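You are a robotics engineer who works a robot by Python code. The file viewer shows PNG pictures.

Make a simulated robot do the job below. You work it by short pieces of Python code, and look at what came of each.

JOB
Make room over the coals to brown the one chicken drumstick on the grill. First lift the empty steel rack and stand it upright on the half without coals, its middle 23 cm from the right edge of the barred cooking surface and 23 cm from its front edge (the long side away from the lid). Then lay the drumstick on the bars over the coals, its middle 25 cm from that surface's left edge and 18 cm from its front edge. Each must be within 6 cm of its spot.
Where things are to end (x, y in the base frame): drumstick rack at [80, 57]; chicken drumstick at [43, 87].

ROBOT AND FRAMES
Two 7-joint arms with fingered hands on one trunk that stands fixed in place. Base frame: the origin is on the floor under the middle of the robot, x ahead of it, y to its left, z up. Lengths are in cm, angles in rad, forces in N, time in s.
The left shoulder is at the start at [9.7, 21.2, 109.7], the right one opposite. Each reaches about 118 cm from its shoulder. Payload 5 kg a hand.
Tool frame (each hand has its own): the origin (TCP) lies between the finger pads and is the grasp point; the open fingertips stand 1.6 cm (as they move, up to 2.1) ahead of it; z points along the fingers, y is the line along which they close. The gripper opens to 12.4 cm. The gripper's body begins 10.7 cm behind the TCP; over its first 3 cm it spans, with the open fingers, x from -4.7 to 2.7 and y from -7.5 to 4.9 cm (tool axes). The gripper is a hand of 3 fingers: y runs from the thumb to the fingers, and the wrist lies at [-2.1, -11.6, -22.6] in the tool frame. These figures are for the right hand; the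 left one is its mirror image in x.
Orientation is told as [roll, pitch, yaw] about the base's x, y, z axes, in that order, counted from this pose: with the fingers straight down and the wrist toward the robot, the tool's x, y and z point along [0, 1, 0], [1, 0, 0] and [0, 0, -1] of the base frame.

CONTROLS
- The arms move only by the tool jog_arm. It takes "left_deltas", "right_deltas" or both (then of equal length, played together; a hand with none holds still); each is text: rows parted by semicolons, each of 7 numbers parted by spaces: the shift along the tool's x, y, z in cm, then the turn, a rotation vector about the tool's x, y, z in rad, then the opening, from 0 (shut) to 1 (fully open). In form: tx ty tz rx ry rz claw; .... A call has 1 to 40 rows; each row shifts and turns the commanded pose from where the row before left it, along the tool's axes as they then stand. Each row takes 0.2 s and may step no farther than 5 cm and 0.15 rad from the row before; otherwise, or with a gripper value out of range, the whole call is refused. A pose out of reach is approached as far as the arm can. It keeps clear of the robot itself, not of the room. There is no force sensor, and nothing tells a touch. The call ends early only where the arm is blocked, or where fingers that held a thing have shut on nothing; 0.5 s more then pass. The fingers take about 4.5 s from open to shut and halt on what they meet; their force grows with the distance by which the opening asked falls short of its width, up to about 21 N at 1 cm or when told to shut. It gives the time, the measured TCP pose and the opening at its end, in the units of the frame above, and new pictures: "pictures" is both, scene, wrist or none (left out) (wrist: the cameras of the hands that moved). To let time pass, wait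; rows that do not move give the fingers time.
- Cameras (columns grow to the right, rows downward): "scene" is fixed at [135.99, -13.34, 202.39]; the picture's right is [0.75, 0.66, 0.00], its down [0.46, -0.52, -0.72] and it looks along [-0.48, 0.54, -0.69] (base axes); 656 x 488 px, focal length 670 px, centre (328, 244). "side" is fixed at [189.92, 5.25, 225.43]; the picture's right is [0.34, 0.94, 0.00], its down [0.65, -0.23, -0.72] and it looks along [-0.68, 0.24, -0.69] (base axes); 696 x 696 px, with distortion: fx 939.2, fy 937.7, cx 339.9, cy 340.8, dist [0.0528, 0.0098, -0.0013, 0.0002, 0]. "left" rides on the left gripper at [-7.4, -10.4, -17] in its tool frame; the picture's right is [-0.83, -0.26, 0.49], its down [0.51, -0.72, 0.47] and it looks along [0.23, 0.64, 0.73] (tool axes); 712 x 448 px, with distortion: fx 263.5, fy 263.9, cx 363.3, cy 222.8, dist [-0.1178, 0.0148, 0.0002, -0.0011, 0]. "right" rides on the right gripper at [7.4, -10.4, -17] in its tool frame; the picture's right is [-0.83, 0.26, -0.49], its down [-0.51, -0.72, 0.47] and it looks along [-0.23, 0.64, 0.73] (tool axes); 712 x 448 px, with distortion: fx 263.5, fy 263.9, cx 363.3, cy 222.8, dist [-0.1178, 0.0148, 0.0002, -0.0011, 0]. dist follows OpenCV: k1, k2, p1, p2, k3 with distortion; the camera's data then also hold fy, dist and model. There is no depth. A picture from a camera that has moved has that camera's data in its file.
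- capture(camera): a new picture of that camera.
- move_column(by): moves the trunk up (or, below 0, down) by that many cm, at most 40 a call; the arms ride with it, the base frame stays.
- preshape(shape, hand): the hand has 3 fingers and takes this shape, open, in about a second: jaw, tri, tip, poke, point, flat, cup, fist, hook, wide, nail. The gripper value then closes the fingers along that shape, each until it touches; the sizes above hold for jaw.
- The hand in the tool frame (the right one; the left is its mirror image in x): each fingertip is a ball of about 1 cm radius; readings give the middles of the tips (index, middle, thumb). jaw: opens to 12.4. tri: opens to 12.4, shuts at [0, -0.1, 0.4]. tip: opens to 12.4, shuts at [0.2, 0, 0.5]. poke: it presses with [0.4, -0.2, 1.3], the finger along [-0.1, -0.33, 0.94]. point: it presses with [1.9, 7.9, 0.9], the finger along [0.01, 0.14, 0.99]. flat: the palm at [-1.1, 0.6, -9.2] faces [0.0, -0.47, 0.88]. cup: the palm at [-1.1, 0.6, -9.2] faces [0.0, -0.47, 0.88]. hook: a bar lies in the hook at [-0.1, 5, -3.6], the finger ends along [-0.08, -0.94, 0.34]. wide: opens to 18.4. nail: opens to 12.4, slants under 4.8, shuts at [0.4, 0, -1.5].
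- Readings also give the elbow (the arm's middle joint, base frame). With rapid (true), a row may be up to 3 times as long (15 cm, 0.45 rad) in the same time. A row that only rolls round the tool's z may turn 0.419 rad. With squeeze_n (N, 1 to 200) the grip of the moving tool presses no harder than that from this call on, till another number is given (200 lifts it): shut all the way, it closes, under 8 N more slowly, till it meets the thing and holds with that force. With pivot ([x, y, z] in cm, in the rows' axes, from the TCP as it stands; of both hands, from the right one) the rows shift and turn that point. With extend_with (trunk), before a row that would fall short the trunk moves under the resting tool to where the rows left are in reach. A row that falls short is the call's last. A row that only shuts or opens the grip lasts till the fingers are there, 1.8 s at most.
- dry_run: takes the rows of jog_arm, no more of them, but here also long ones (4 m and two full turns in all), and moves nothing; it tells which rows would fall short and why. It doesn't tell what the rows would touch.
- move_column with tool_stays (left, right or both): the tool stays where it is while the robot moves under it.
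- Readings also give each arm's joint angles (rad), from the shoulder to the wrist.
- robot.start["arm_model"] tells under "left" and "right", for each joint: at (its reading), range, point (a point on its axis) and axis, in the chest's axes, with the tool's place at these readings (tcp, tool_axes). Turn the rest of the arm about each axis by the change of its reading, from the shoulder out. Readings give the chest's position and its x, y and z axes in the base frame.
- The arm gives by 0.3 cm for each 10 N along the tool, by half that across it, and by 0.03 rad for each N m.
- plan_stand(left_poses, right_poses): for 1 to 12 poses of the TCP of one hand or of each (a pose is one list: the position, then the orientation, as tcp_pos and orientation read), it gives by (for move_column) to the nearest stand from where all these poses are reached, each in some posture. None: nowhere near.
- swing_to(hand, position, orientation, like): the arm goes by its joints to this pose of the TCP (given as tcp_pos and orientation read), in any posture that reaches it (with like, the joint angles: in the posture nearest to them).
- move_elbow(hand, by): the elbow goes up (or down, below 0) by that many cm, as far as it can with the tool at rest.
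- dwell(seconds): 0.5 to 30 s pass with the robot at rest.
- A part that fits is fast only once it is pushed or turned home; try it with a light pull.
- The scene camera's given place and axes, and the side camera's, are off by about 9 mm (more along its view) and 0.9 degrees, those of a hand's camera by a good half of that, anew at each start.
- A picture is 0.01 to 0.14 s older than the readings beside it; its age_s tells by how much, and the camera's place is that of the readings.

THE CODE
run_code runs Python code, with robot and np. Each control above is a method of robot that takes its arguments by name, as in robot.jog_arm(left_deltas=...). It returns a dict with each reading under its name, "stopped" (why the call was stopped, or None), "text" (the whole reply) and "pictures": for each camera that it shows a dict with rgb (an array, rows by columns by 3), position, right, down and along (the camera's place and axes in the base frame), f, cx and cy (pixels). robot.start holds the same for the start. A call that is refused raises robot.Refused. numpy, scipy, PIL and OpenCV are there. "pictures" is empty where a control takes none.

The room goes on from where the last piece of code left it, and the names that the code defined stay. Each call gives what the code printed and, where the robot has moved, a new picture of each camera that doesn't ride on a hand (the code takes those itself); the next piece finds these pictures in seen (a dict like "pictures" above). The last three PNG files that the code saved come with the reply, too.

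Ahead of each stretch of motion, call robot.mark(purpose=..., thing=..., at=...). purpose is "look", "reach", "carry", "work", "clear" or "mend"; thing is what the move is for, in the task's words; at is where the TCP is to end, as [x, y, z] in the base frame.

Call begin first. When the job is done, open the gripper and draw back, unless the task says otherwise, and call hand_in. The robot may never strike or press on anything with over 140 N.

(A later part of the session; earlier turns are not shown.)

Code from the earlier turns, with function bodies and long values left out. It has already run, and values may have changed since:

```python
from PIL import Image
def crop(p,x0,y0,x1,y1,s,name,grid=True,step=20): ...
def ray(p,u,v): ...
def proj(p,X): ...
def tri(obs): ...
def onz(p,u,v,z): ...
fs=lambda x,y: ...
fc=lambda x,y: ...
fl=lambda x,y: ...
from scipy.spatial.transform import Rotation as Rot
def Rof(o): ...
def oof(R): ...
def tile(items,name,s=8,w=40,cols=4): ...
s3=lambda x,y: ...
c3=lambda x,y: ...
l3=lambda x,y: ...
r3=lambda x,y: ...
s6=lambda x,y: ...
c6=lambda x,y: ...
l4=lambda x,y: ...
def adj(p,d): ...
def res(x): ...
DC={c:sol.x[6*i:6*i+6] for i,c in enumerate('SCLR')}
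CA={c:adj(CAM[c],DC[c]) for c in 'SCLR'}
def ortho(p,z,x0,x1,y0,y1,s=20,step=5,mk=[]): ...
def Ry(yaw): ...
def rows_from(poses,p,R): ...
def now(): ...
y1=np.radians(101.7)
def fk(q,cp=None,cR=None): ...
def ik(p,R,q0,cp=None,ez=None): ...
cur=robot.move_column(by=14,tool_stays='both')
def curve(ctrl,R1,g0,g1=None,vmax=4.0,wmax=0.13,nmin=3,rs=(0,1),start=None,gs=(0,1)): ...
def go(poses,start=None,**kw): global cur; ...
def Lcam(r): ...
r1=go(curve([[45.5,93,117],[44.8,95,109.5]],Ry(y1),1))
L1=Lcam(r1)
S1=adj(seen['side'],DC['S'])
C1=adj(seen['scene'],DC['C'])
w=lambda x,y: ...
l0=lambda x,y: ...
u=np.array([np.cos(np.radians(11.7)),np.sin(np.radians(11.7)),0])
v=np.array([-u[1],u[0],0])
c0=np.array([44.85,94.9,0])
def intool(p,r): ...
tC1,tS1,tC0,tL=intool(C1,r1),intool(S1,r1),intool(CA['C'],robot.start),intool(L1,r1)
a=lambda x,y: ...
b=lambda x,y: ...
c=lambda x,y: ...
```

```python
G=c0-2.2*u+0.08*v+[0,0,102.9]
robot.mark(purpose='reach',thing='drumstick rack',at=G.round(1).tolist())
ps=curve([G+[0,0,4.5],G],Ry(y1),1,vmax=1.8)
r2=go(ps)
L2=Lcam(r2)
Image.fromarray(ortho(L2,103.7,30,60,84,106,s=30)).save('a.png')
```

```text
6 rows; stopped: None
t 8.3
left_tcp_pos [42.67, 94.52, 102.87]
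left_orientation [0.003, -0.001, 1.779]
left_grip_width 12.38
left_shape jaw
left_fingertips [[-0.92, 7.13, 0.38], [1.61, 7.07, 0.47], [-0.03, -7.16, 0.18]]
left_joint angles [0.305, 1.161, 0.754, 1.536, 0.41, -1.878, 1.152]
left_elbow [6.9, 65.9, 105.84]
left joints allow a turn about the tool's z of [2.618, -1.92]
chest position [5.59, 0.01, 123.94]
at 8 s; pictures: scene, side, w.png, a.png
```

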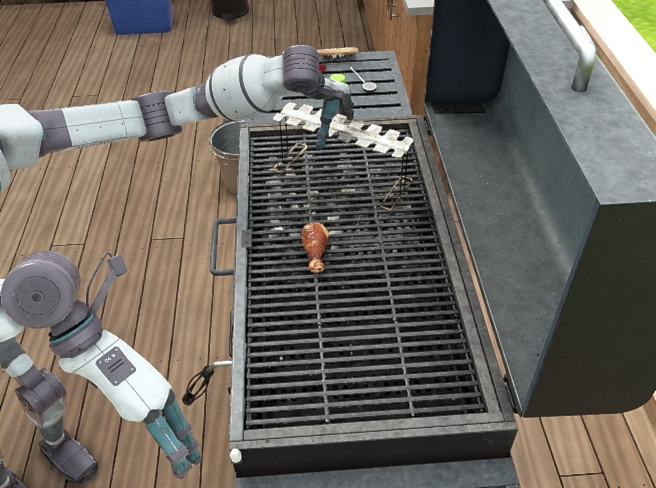

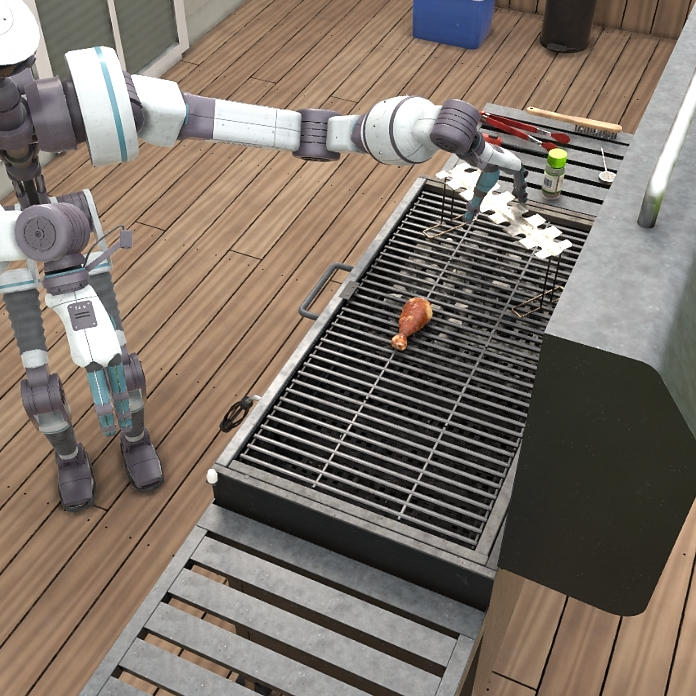

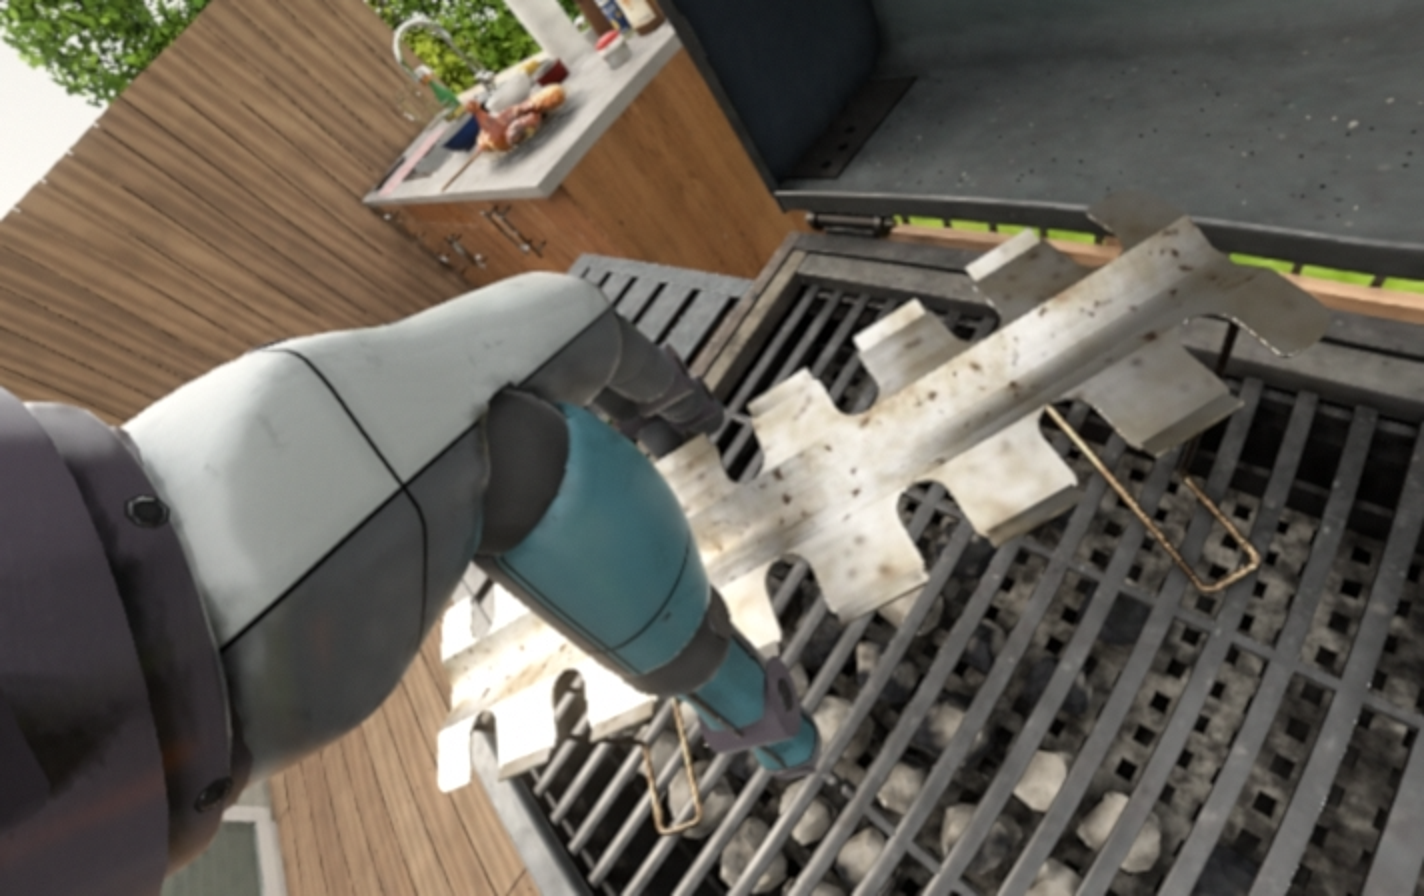

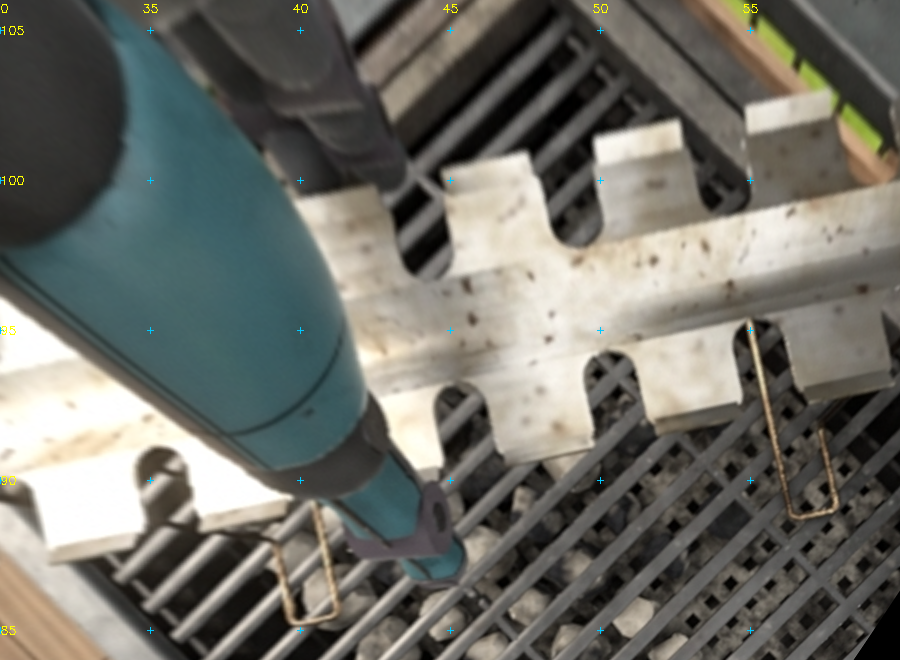

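```python
w2=lambda x,y:(L2,x/2-.5,y/2-.5)
p,R=now()
for nm,o in {'far4 R':[w(823,470),w2(805,367)],'far4 L':[w(778,489),w2(748,402)],'far3 R':[w(737,518),w2(703,433)],'near4 L':[w(853,678),w2(843,621)],'near4 R':[w(913,650),w2(927,580)],'near5 R':[w(1027,592),w2(1078,500)],'near5 L':[w(964,625),w2(997,546)]}.items():
    X,e=tri(o);print(nm,X,e,'tool',(R.T@(X-p)).round(2))
y2=np.radians(113)
u2=np.array([np.cos(y2-np.pi/2),np.sin(y2-np.pi/2),0])
T=np.array([80,57,102.9])-2.2*u2
lift=curve([G+[0,0,4]],Ry(y1),0,vmax=1.2)
carry=curve([G+[0,0,13],G+[3,-3,12],T+[-3,3,12],T+[0,0,13],T+[0,0,3]],Ry(y2),0,start=lift[-1][:2],vmax=3,rs=(.1,.9))
print(len(lift),len(carry),np.array([q[0] for q in carry]).round(1))
print(robot.dry_run(left_deltas=rows_from(lift+carry,*now()))['text'])
```

```text
far4 R [ 47.91  99.86 104.92] [0.07, 0.07] tool [-6.22  4.14 -2.06]
far4 L [ 44.97 100.33 103.86] [0.15, 0.15] tool [-3.45  5.21 -1.  ]
far3 R [ 42.94  99.06 104.64] [0.02, 0.02] tool [-1.2   4.39 -1.77]
near4 L [ 47.4   90.15 105.23] [0.04, 0.04] tool [-3.72 -5.25 -2.38]
near4 R [ 49.88  90.78 104.79] [0.03, 0.03] tool [-6.28 -5.15 -1.94]
near5 R [ 54.67  92.24 103.14] [0.09, 0.09] tool [-11.27  -4.71  -0.31]
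near5 L [ 51.97  91.41 103.96] [0.04, 0.04] tool [-8.45 -4.96 -1.12]
5 26 [[ 42.7  94.5 107.2]
 [ 42.7  94.5 107.9]
 [ 42.8  94.4 109.2]
 [ 43.4  93.8 110.9]
 [ 44.6  92.5 112.3]
 [ 46.4  90.5 113.3]
 [ 48.4  88.3 113.8]
 [ 50.4  86.1 114.2]
 [ 52.5  83.9 114.4]
 [ 54.5  81.7 114.5]
 [ 56.5  79.5 114.6]
 [ 58.5  77.3 114.7]
 [ 60.5  75.1 114.7]
 [ 62.6  72.9 114.6]
 [ 64.6  70.7 114.6]
 [ 66.6  68.5 114.4]
 [ 68.6  66.3 114.2]
 [ 70.6  64.1 114. ]
 [ 72.6  61.9 113.5]
 [ 74.6  59.8 112.8]
 [ 76.4  57.9 111.7]
 [ 77.5  56.7 110. ]
 [ 77.9  56.3 108.2]
 [ 78.   56.2 106.9]
 [ 78.   56.1 106.2]
 [ 78.   56.1 105.9]]
every row is in reach
left fingertips at the last pose, as now bent (base frame): [[76.0, 63.0, 105.5], [73.7, 62.0, 105.4], [80.8, 49.5, 105.7]]
at 8 s; pictures: scene, side
```

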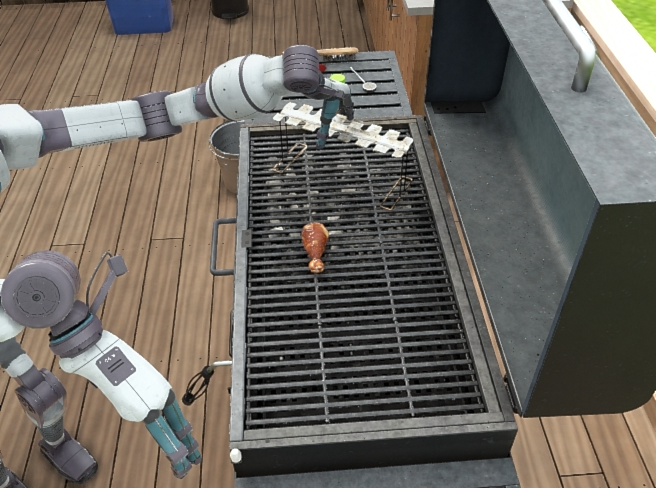

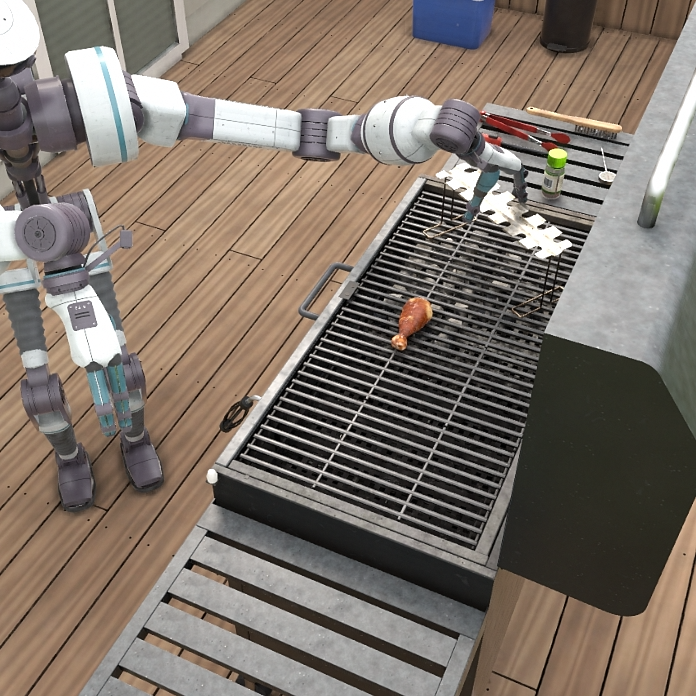

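```python
def grip(g,n=1,**kw):
    global cur
    cur=robot.jog_arm(left_deltas='; '.join([f'0 0 0 0 0 0 {g}']*n),pictures='wrist',**kw)
    print('stopped:',cur['stopped'])
    for k in cur:
        if k.startswith('left') or k=='t': print(k,cur[k])
    Image.fromarray(cur['pictures']['left']['rgb']).resize((1424,896),Image.BICUBIC).save('w.png')
    return cur
r3=grip(0)
```

```text
stopped: None
t 11.4
left_tcp_pos [42.67, 94.56, 102.7]
left_orientation [0.003, 0.0, 1.779]
left_grip_width 8.26
left_shape jaw
left_fingertips [[-0.77, 4.49, 0.43], [1.49, 3.63, 0.41], [-0.01, -6.0, 0.37]]
left_joint angles [0.305, 1.159, 0.754, 1.536, 0.41, -1.878, 1.152]
left_elbow [6.9, 65.9, 105.84]
left joints allow a turn about the tool's z of [2.618, -1.92]
at 11 s; pictures: scene, side, w.png
```

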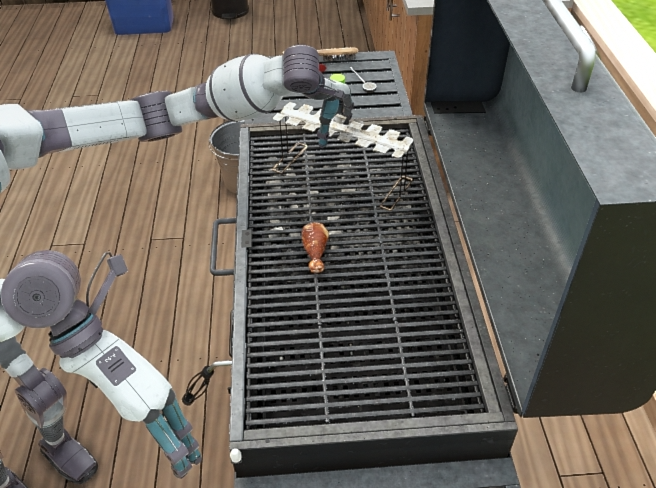

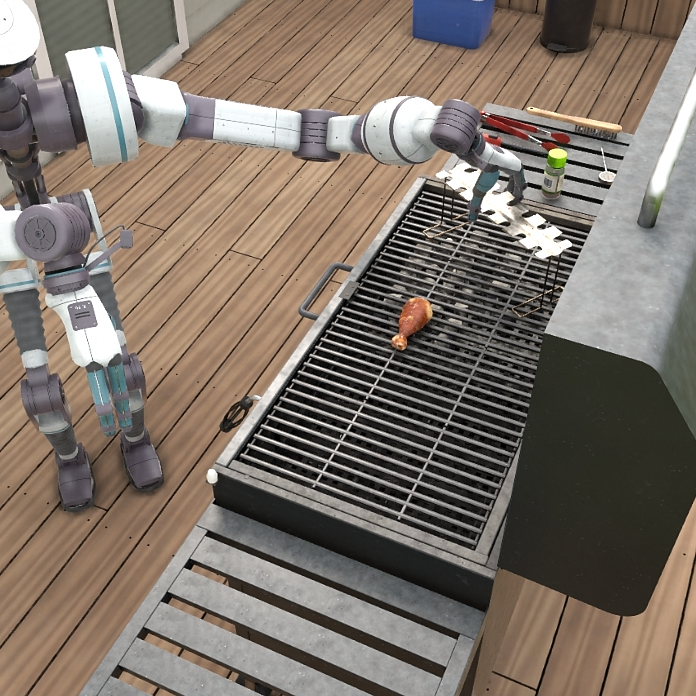

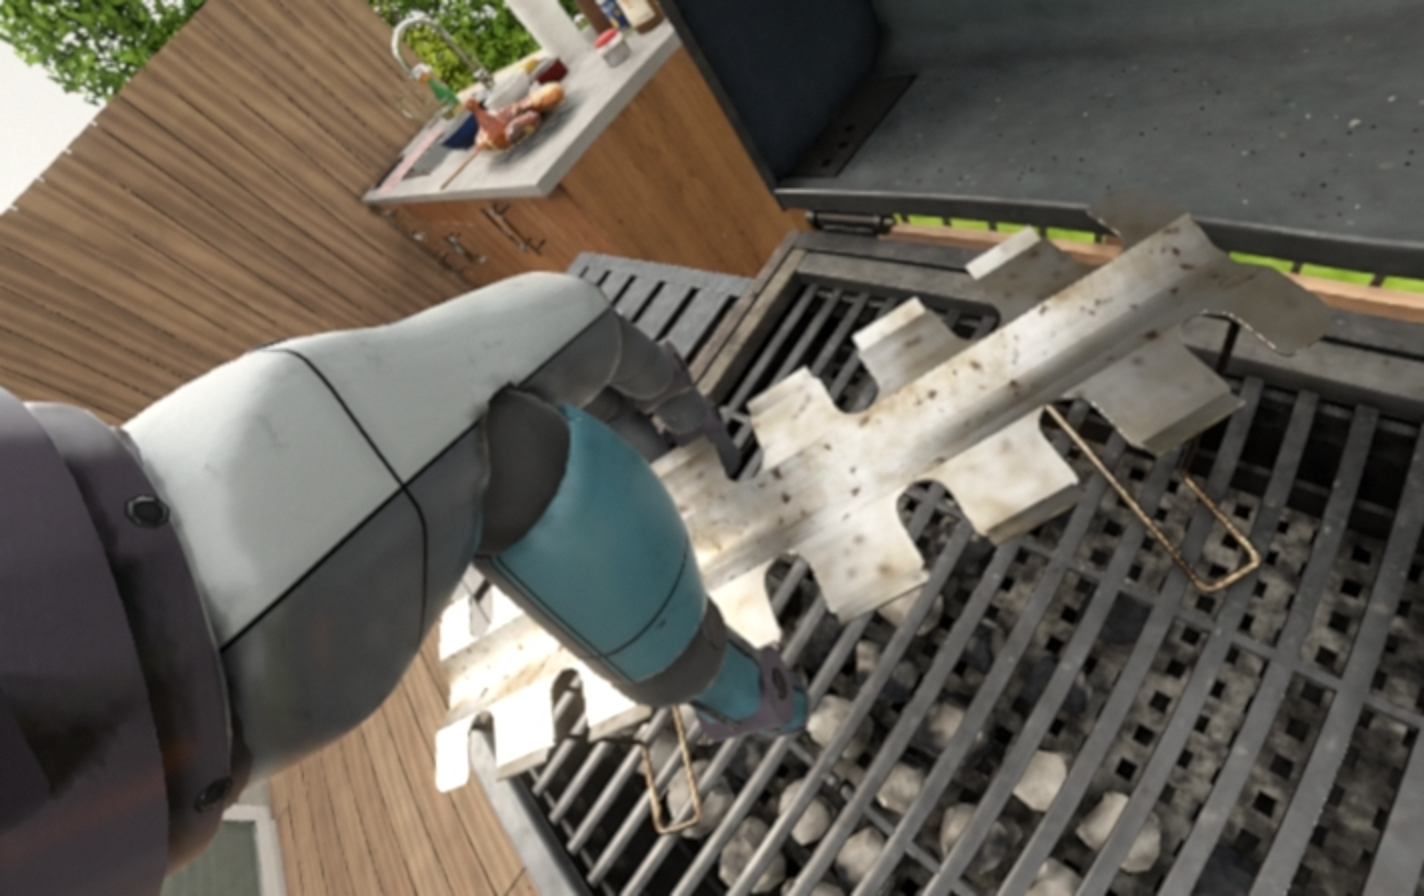

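```python
robot.mark(purpose='carry',thing='drumstick rack',at=T.round(1).tolist())
p,R=now()
r4=go(curve([p+[0,0,4]],R,0,vmax=1.1))
```

```text
5 rows; stopped: None
t 12.9
left_tcp_pos [42.69, 94.57, 106.78]
left_orientation [0.005, -0.001, 1.779]
left_grip_width 8.2
left_shape jaw
left_fingertips [[-0.93, 4.48, 0.33], [1.46, 3.33, 0.33], [0.02, -5.92, 0.43]]
left_joint angles [0.333, 1.208, 0.763, 1.527, 0.429, -1.922, 1.131]
left_elbow [7.89, 66.88, 108.27]
left joints allow a turn about the tool's z of [2.618, -0.524]
chest position [5.62, 0.1, 124.02]
at 13 s; pictures: scene, side, w.png
```

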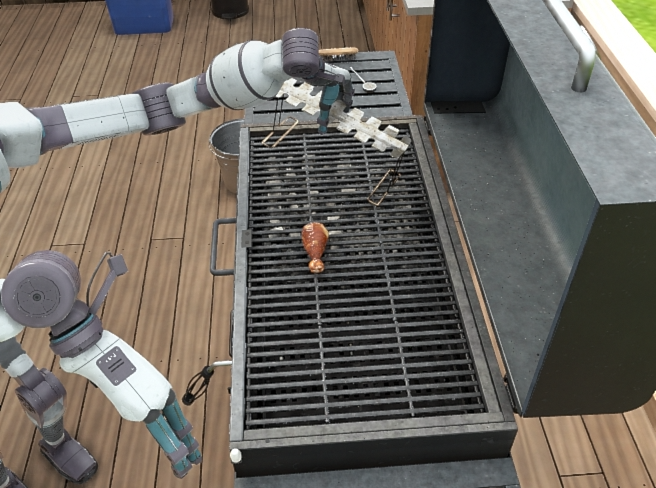

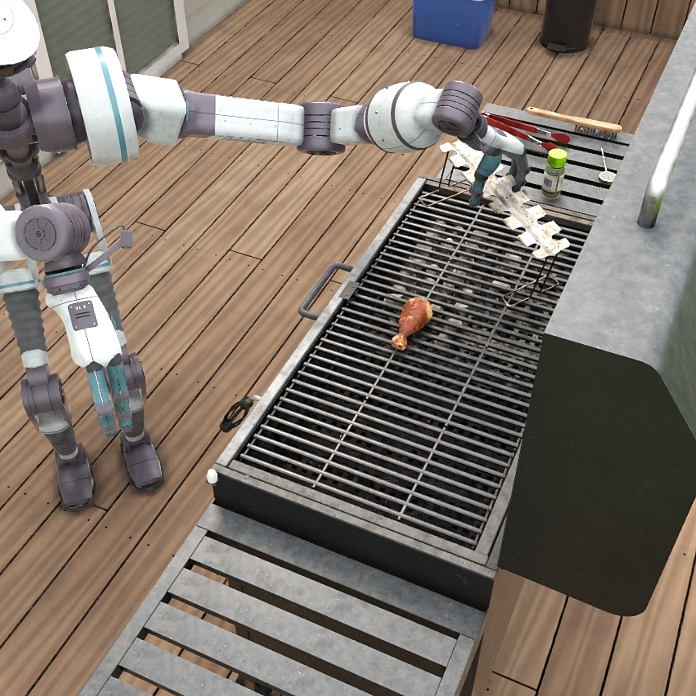

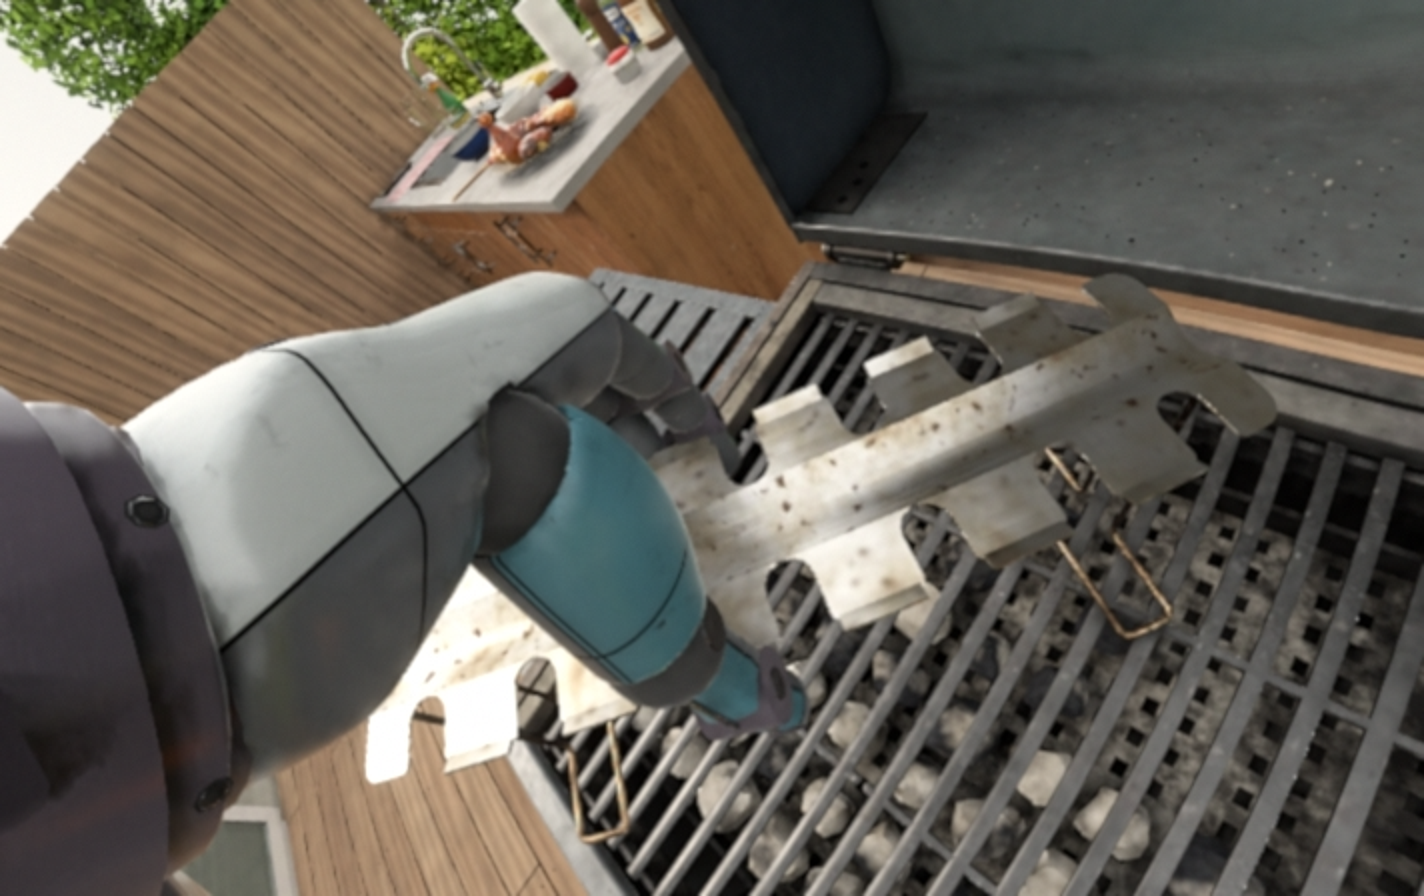

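```python
S4=adj(seen['side'],DC['S']);C4=adj(seen['scene'],DC['C'])
rr=robot.capture(camera='left');L4=Lcam({**cur,'pictures':rr['pictures']});print(rr['text'])
crop(S4,410,130,590,320,6,'a.png');crop(C4,250,70,430,215,6,'b.png')
Image.fromarray(L4['rgb']).resize((1424,896),Image.BICUBIC).save('w.png')
```

```text
taken
at 13 s; pictures: a.png, b.png, w.png
```

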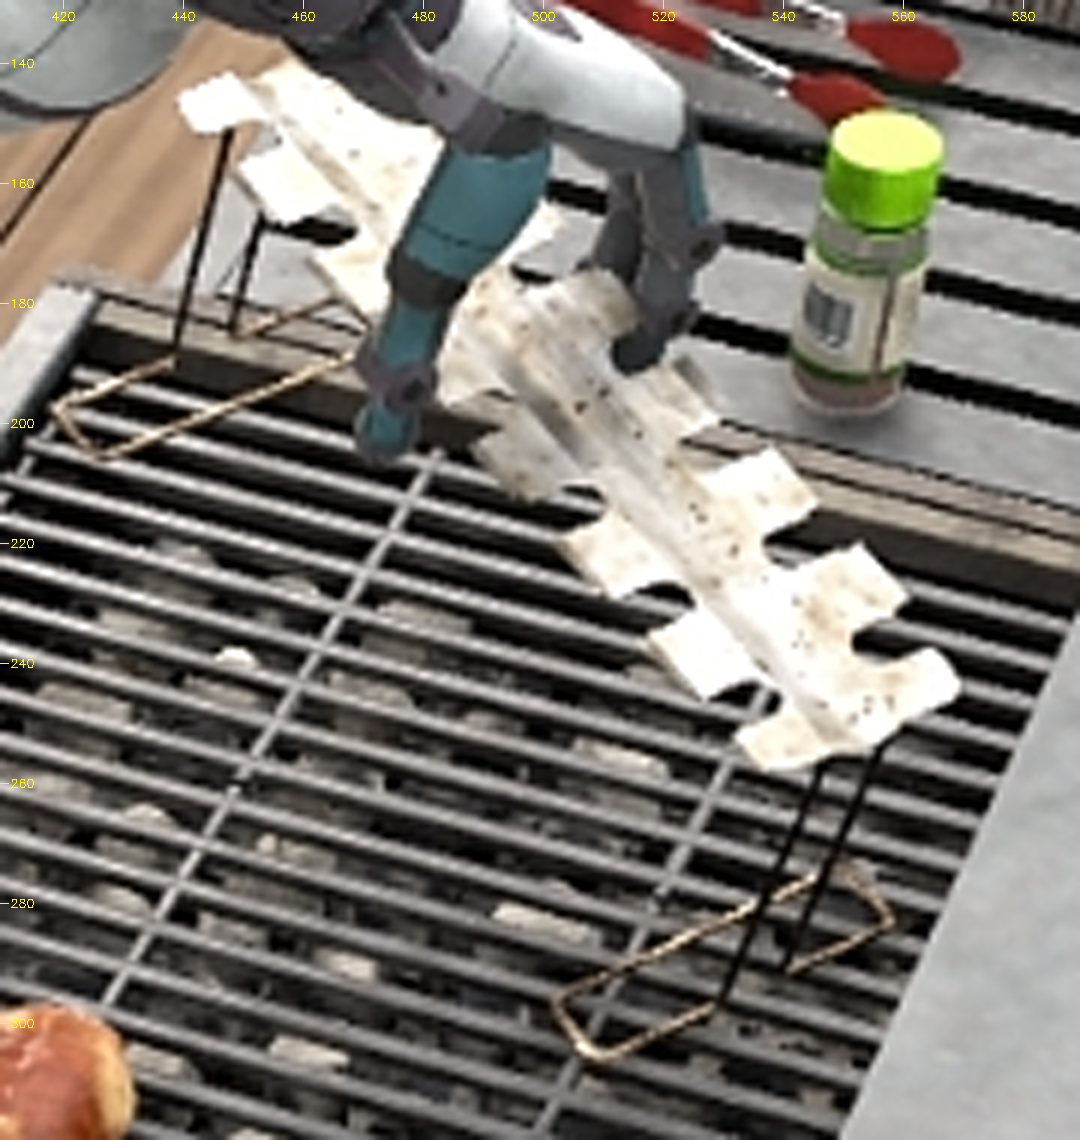

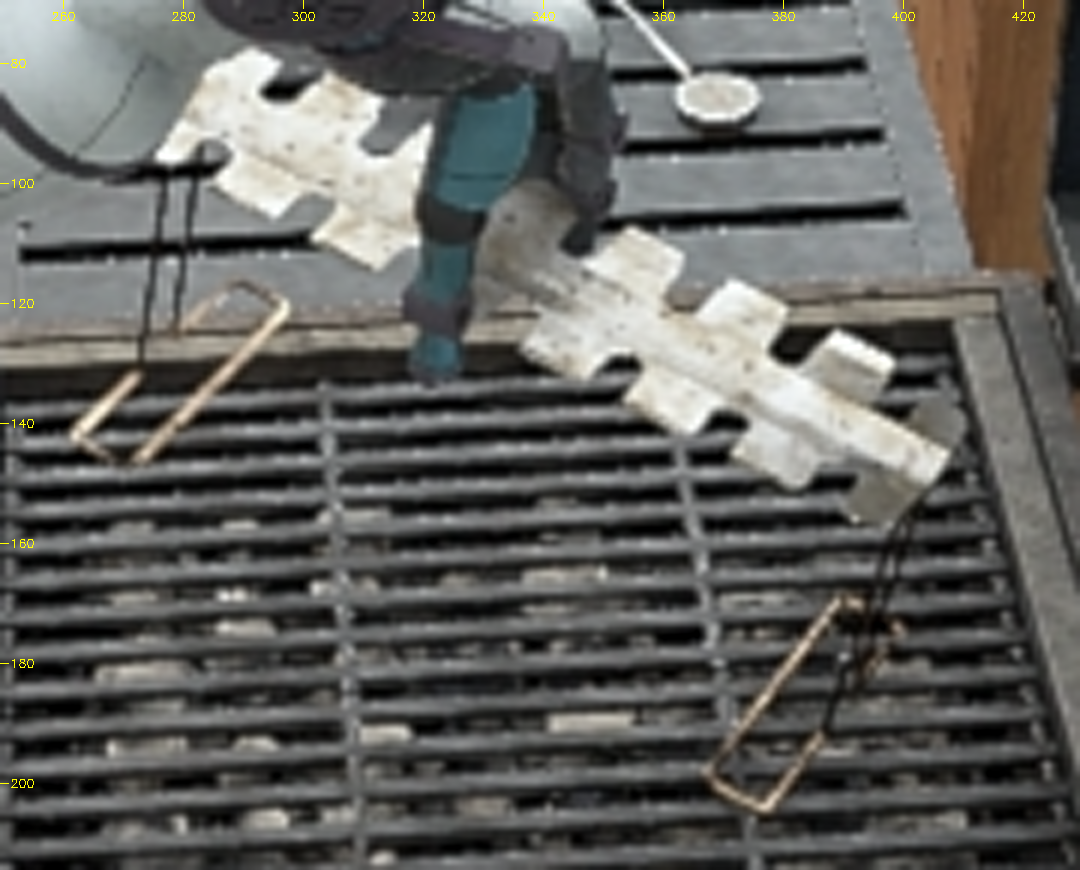

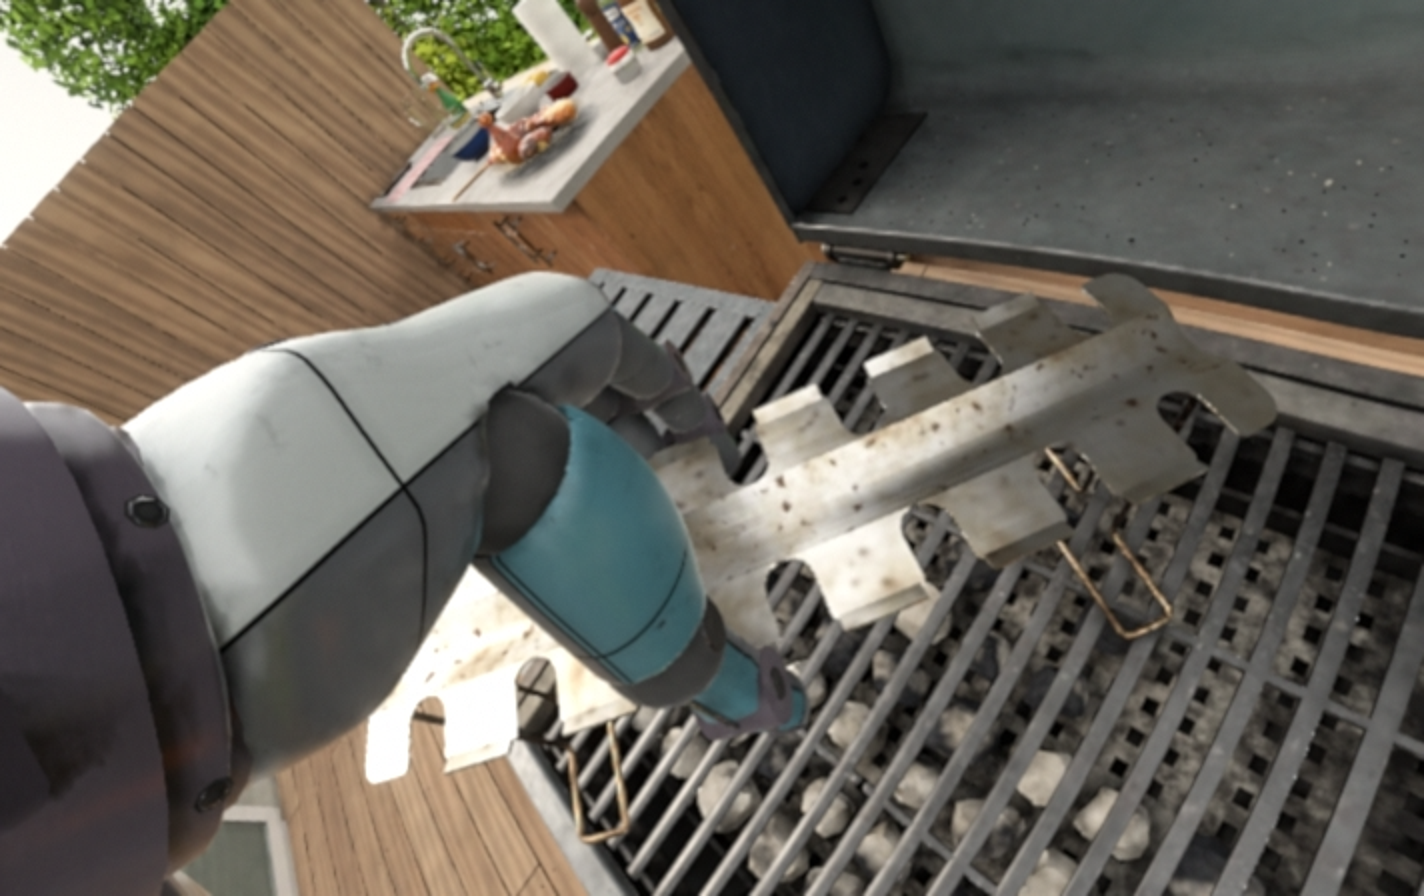

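```python
s=lambda x,y:(S4,410+x/6-.5,130+y/6-.5);c=lambda x,y:(C4,250+x/6-.5,70+y/6-.5);w4=lambda x,y:(L4,x/2-.5,y/2-.5)
F4={}
for nm,o in {'Rin':[s(555,1003),c(707,776),w4(1127,637)],'Ron':[s(595,1060),c(765,810),w4(1171,619)],'Rof':[s(894,920),c(902,628)],'Rif':[s(850,865),c(843,597)],
'Lin':[s(100,459),c(135,465),w4(627,830)],'Lon':[s(57,408),c(73,435),w4(583,840)]}.items():
    F4[nm],e=tri(o);print(nm,F4[nm],e)
d=F4['Ron']-F4['Lon'];print(np.linalg.norm(d),np.degrees(np.arcsin(d[2]/np.linalg.norm(d))),np.degrees(np.arctan2(d[1],d[0])))
print('rest',tri([(CA['S'],*s6(663,1061)[1:]),(CA['C'],*c6(818,687)[1:]),w2(1259,562)]),tri([(CA['S'],*s6(117,586)[1:]),(CA['C'],*c6(158,464)[1:]),w2(699,822)]))
```

```text
Rin [57.23 90.64 89.62] [0.11, 0.09, 0.06]
Ron [59.89 91.05 88.9 ] [0.03, 0.08, 0.11]
Rof [ 57.16 104.72  89.06] [0.06, 0.06]
Rif [ 53.82 104.77  89.09] [0.05, 0.05]
Lin [29.32 84.77 96.36] [0.06, 0.08, 0.14]
Lon [26.11 84.31 96.69] [0.07, 0.04, 0.03]
35.31572029564171 -12.74319862721547 11.283835559626718
rest (array([63.68, 91.81, 88.94]), [0.03, 0.15, 0.13]) (array([31.84, 84.86, 89.12]), [0.06, 0.05, 0.06])
at 13 s; pictures: none, as the robot has not moved
```

```python
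robot.mark(purpose='carry',thing='drumstick rack',at=T.round(1).tolist())
p,R=now()
Rt=Rot.from_rotvec(-R[:,1]*np.radians(12.7)).as_matrix()@R
print(Rt[:,2])
r5=go(curve([p+[0,0,1.0]],Rt,0,vmax=1,wmax=0.05))
S5=None
```

```text
[ 0.21012149  0.04538954 -0.97662109]
6 rows; stopped: None
t 14.3
left_tcp_pos [42.59, 94.49, 107.91]
left_orientation [-0.221, -0.004, 1.778]
left_grip_width 7.85
left_shape jaw
left_fingertips [[-0.86, 4.6, 0.44], [1.53, 3.05, 0.42], [-0.08, -5.85, 0.36]]
left_joint angles [0.344, 1.086, 0.902, 1.635, 0.38, -1.836, 1.152]
left_elbow [6.82, 64.86, 103.16]
left joints allow a turn about the tool's z of [3.84, -0.698]
chest position [5.61, 0.09, 124.02]
at 14 s; pictures: scene, side, w.png
```

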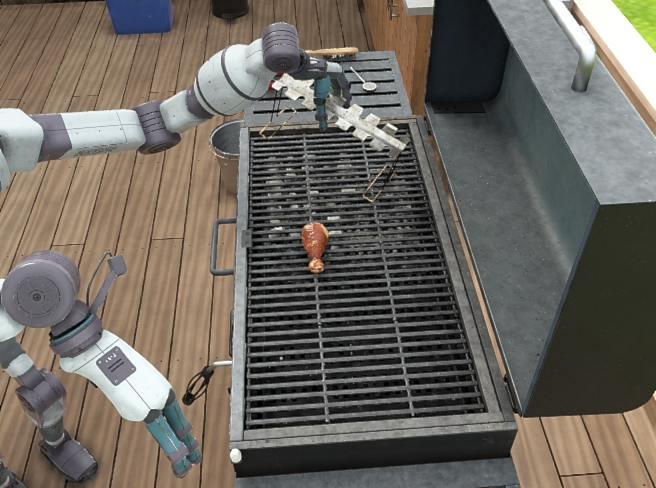

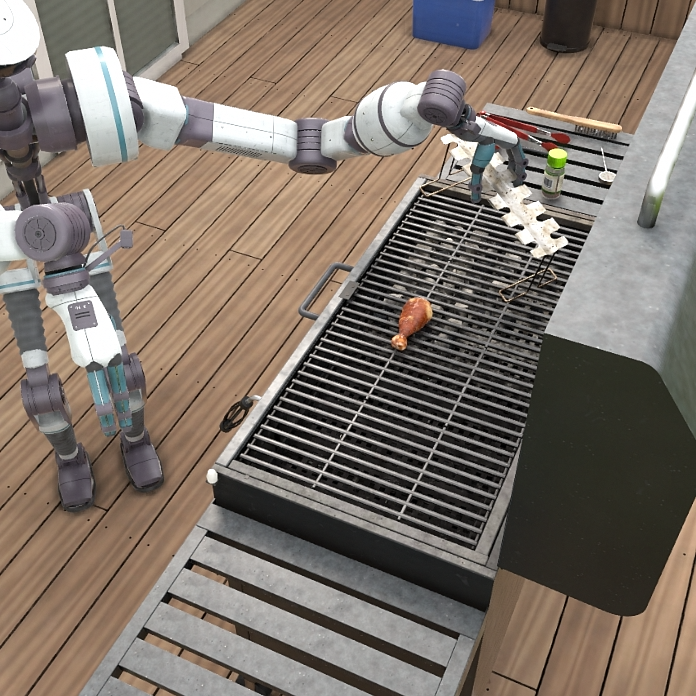

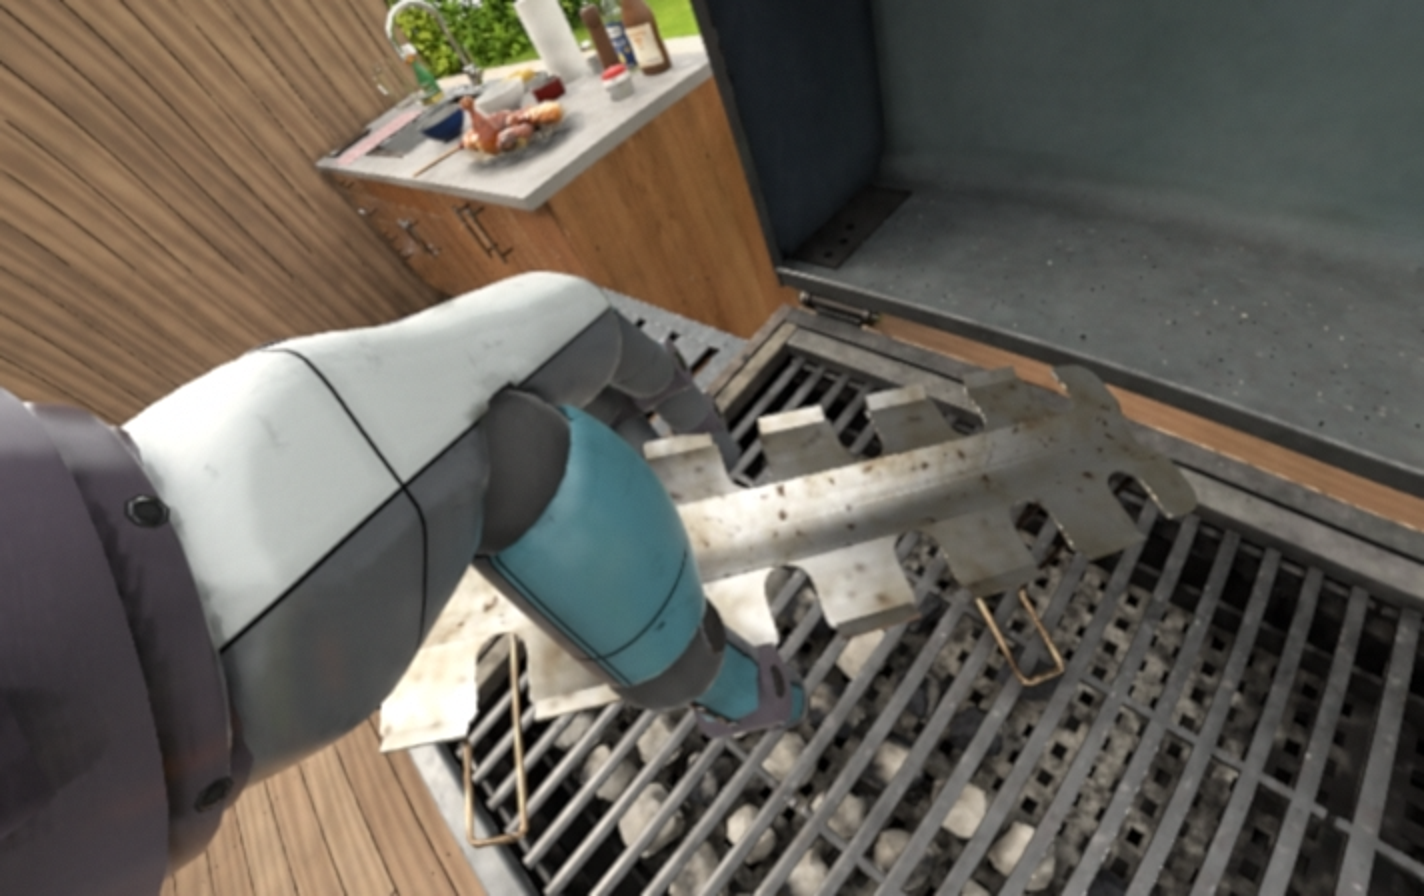

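```python
S5=adj(seen['side'],DC['S']);C5=adj(seen['scene'],DC['C']);L5=Lcam(r5)
crop(S5,410,130,590,320,6,'a.png');crop(C5,250,70,430,215,6,'b.png')
```

```text
at 14 s; pictures: a.png, b.png
```

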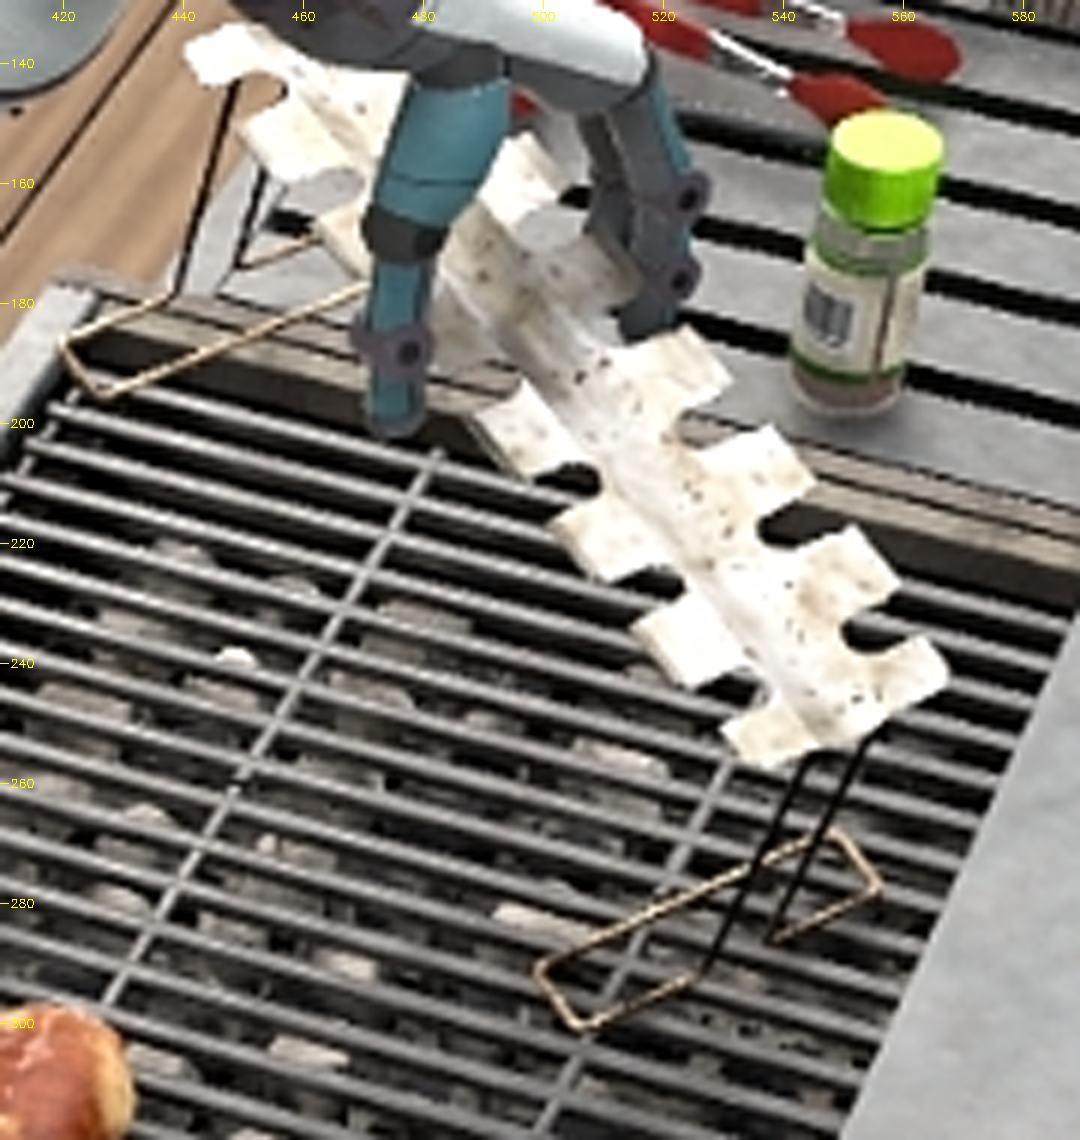

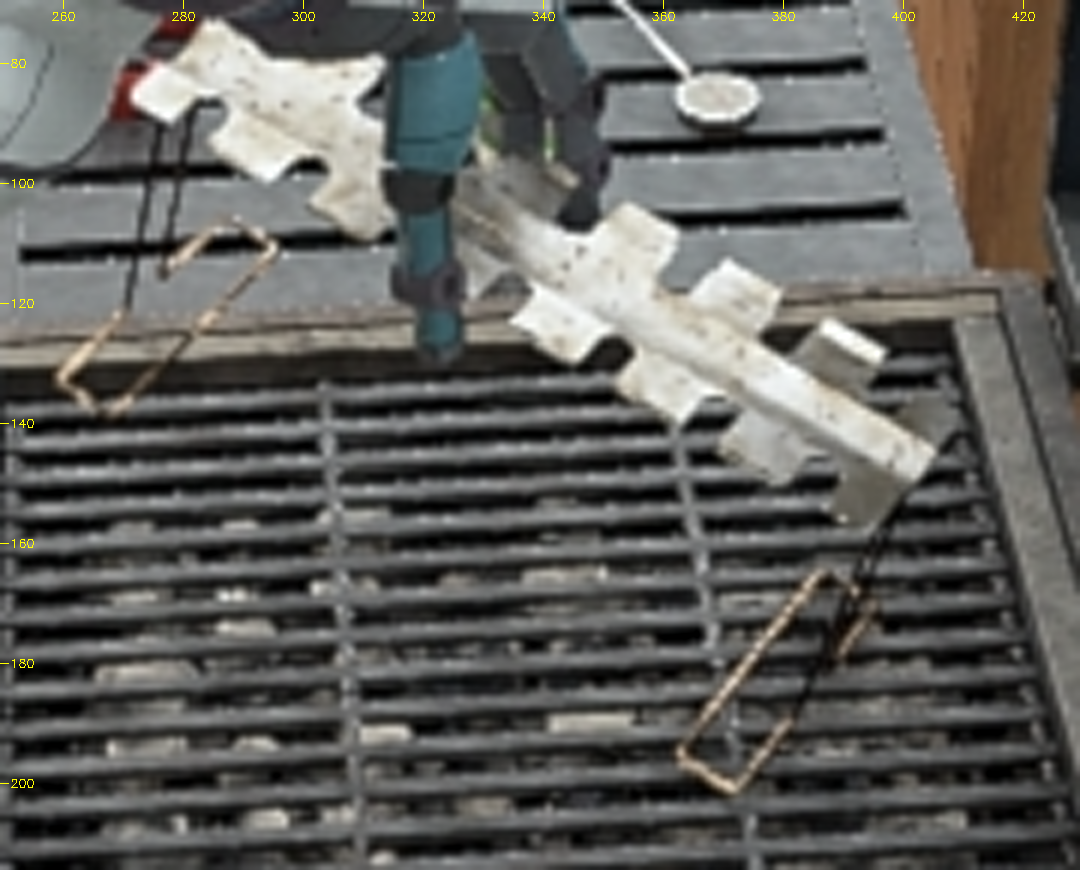

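```python
s=lambda x,y:(S5,410+x/6-.5,130+y/6-.5);c=lambda x,y:(C5,250+x/6-.5,70+y/6-.5);w5=lambda x,y:(L5,x/2-.5,y/2-.5)
F5={}
for nm,o in {'Rin':[s(537,970),c(682,755),w5(1027,684)],'Ron':[s(580,1030),c(735,792),w5(1064,670)],'Rof':[s(881,887),c(873,605)],'Rif':[s(836,830),c(824,572)],
'Lin':[s(105,397),c(112,413),w5(525,835)],'Lon':[s(63,345),c(57,380),w5(473,845)]}.items():
    F5[nm],e=tri(o);print(nm,F5[nm],e)
d=F5['Ron']-F5['Lon'];print(np.linalg.norm(d),np.degrees(np.arcsin(d[2]/np.linalg.norm(d))),np.degrees(np.arctan2(d[1],d[0])))
print('front-left inner corner',onz(*s(100,292),89.7), 'grate', onz(*s(75,372),88.7))
```

```text
Rin [55.61 90.76 89.82] [0.07, 0.07, 0.13]
Ron [58.21 91.24 88.87] [0.09, 0.02, 0.1]
Rof [ 55.03 105.45  88.8 ] [0.02, 0.02]
Rif [ 52.85 104.57  90.12] [0.02, 0.02]
Lin [27.79 85.31 98.12] [0.25, 0.1, 0.16]
Lon [25.   84.79 98.86] [0.21, 0.11, 0.11]
35.274731749511574 -16.451615819279247 10.991072297273154
front-left inner corner [10.35 93.64 89.7 ] grate [13.96 90.97 88.7 ]
at 14 s; pictures: none, as the robot has not moved
```

```python
p,R=now()
piv=p+R@[0,0,-1.4];ua=np.array([np.cos(np.radians(11.2)),np.sin(np.radians(11.2)),0]);va=np.array([-ua[1],ua[0],0])
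Rv=Ry(np.radians(101.7));rv=Rot.from_matrix(R.T@Rv).as_rotvec()
ps=[]
for f in [.08,.24,.43,.62,.79,.92,1]:
    q=F5['Ron']+Rot.from_rotvec(-va*np.radians(16.45)*f).apply(piv-F5['Ron'])
    Q=R@Rot.from_rotvec(rv*f).as_matrix()
    ps.append((q-Q@[0,0,-1.4],Q,0))
print(np.array([q[0] for q in ps]).round(2))
assert abs(ps[-1][0][2]-102.85)<0.4
robot.mark(purpose='mend',thing='drumstick rack',at=ps[-1][0].round(1).tolist())
r6=go(ps)
```

```text
[[ 42.11  94.39 107.55]
 [ 41.18  94.21 106.81]
 [ 40.11  93.99 105.88]
 [ 39.09  93.79 104.9 ]
 [ 38.23  93.62 103.98]
 [ 37.6   93.49 103.25]
 [ 37.22  93.42 102.79]]
7 rows; stopped: None
t 16.1
left_tcp_pos [37.28, 93.54, 102.8]
left_orientation [0.005, 0.002, 1.777]
left_grip_width 7.81
left_shape jaw
left_fingertips [[-0.91, 4.45, 0.48], [1.61, 3.2, 0.46], [-0.05, -5.73, 0.39]]
left_joint angles [0.223, 1.065, 0.932, 1.648, 0.351, -1.932, 1.054]
left_elbow [3.89, 64.59, 102.46]
left joints allow a turn about the tool's z of [3.84, -0.524]
chest position [5.57, 0.03, 123.75]
at 16 s; pictures: scene, side, w.png
```

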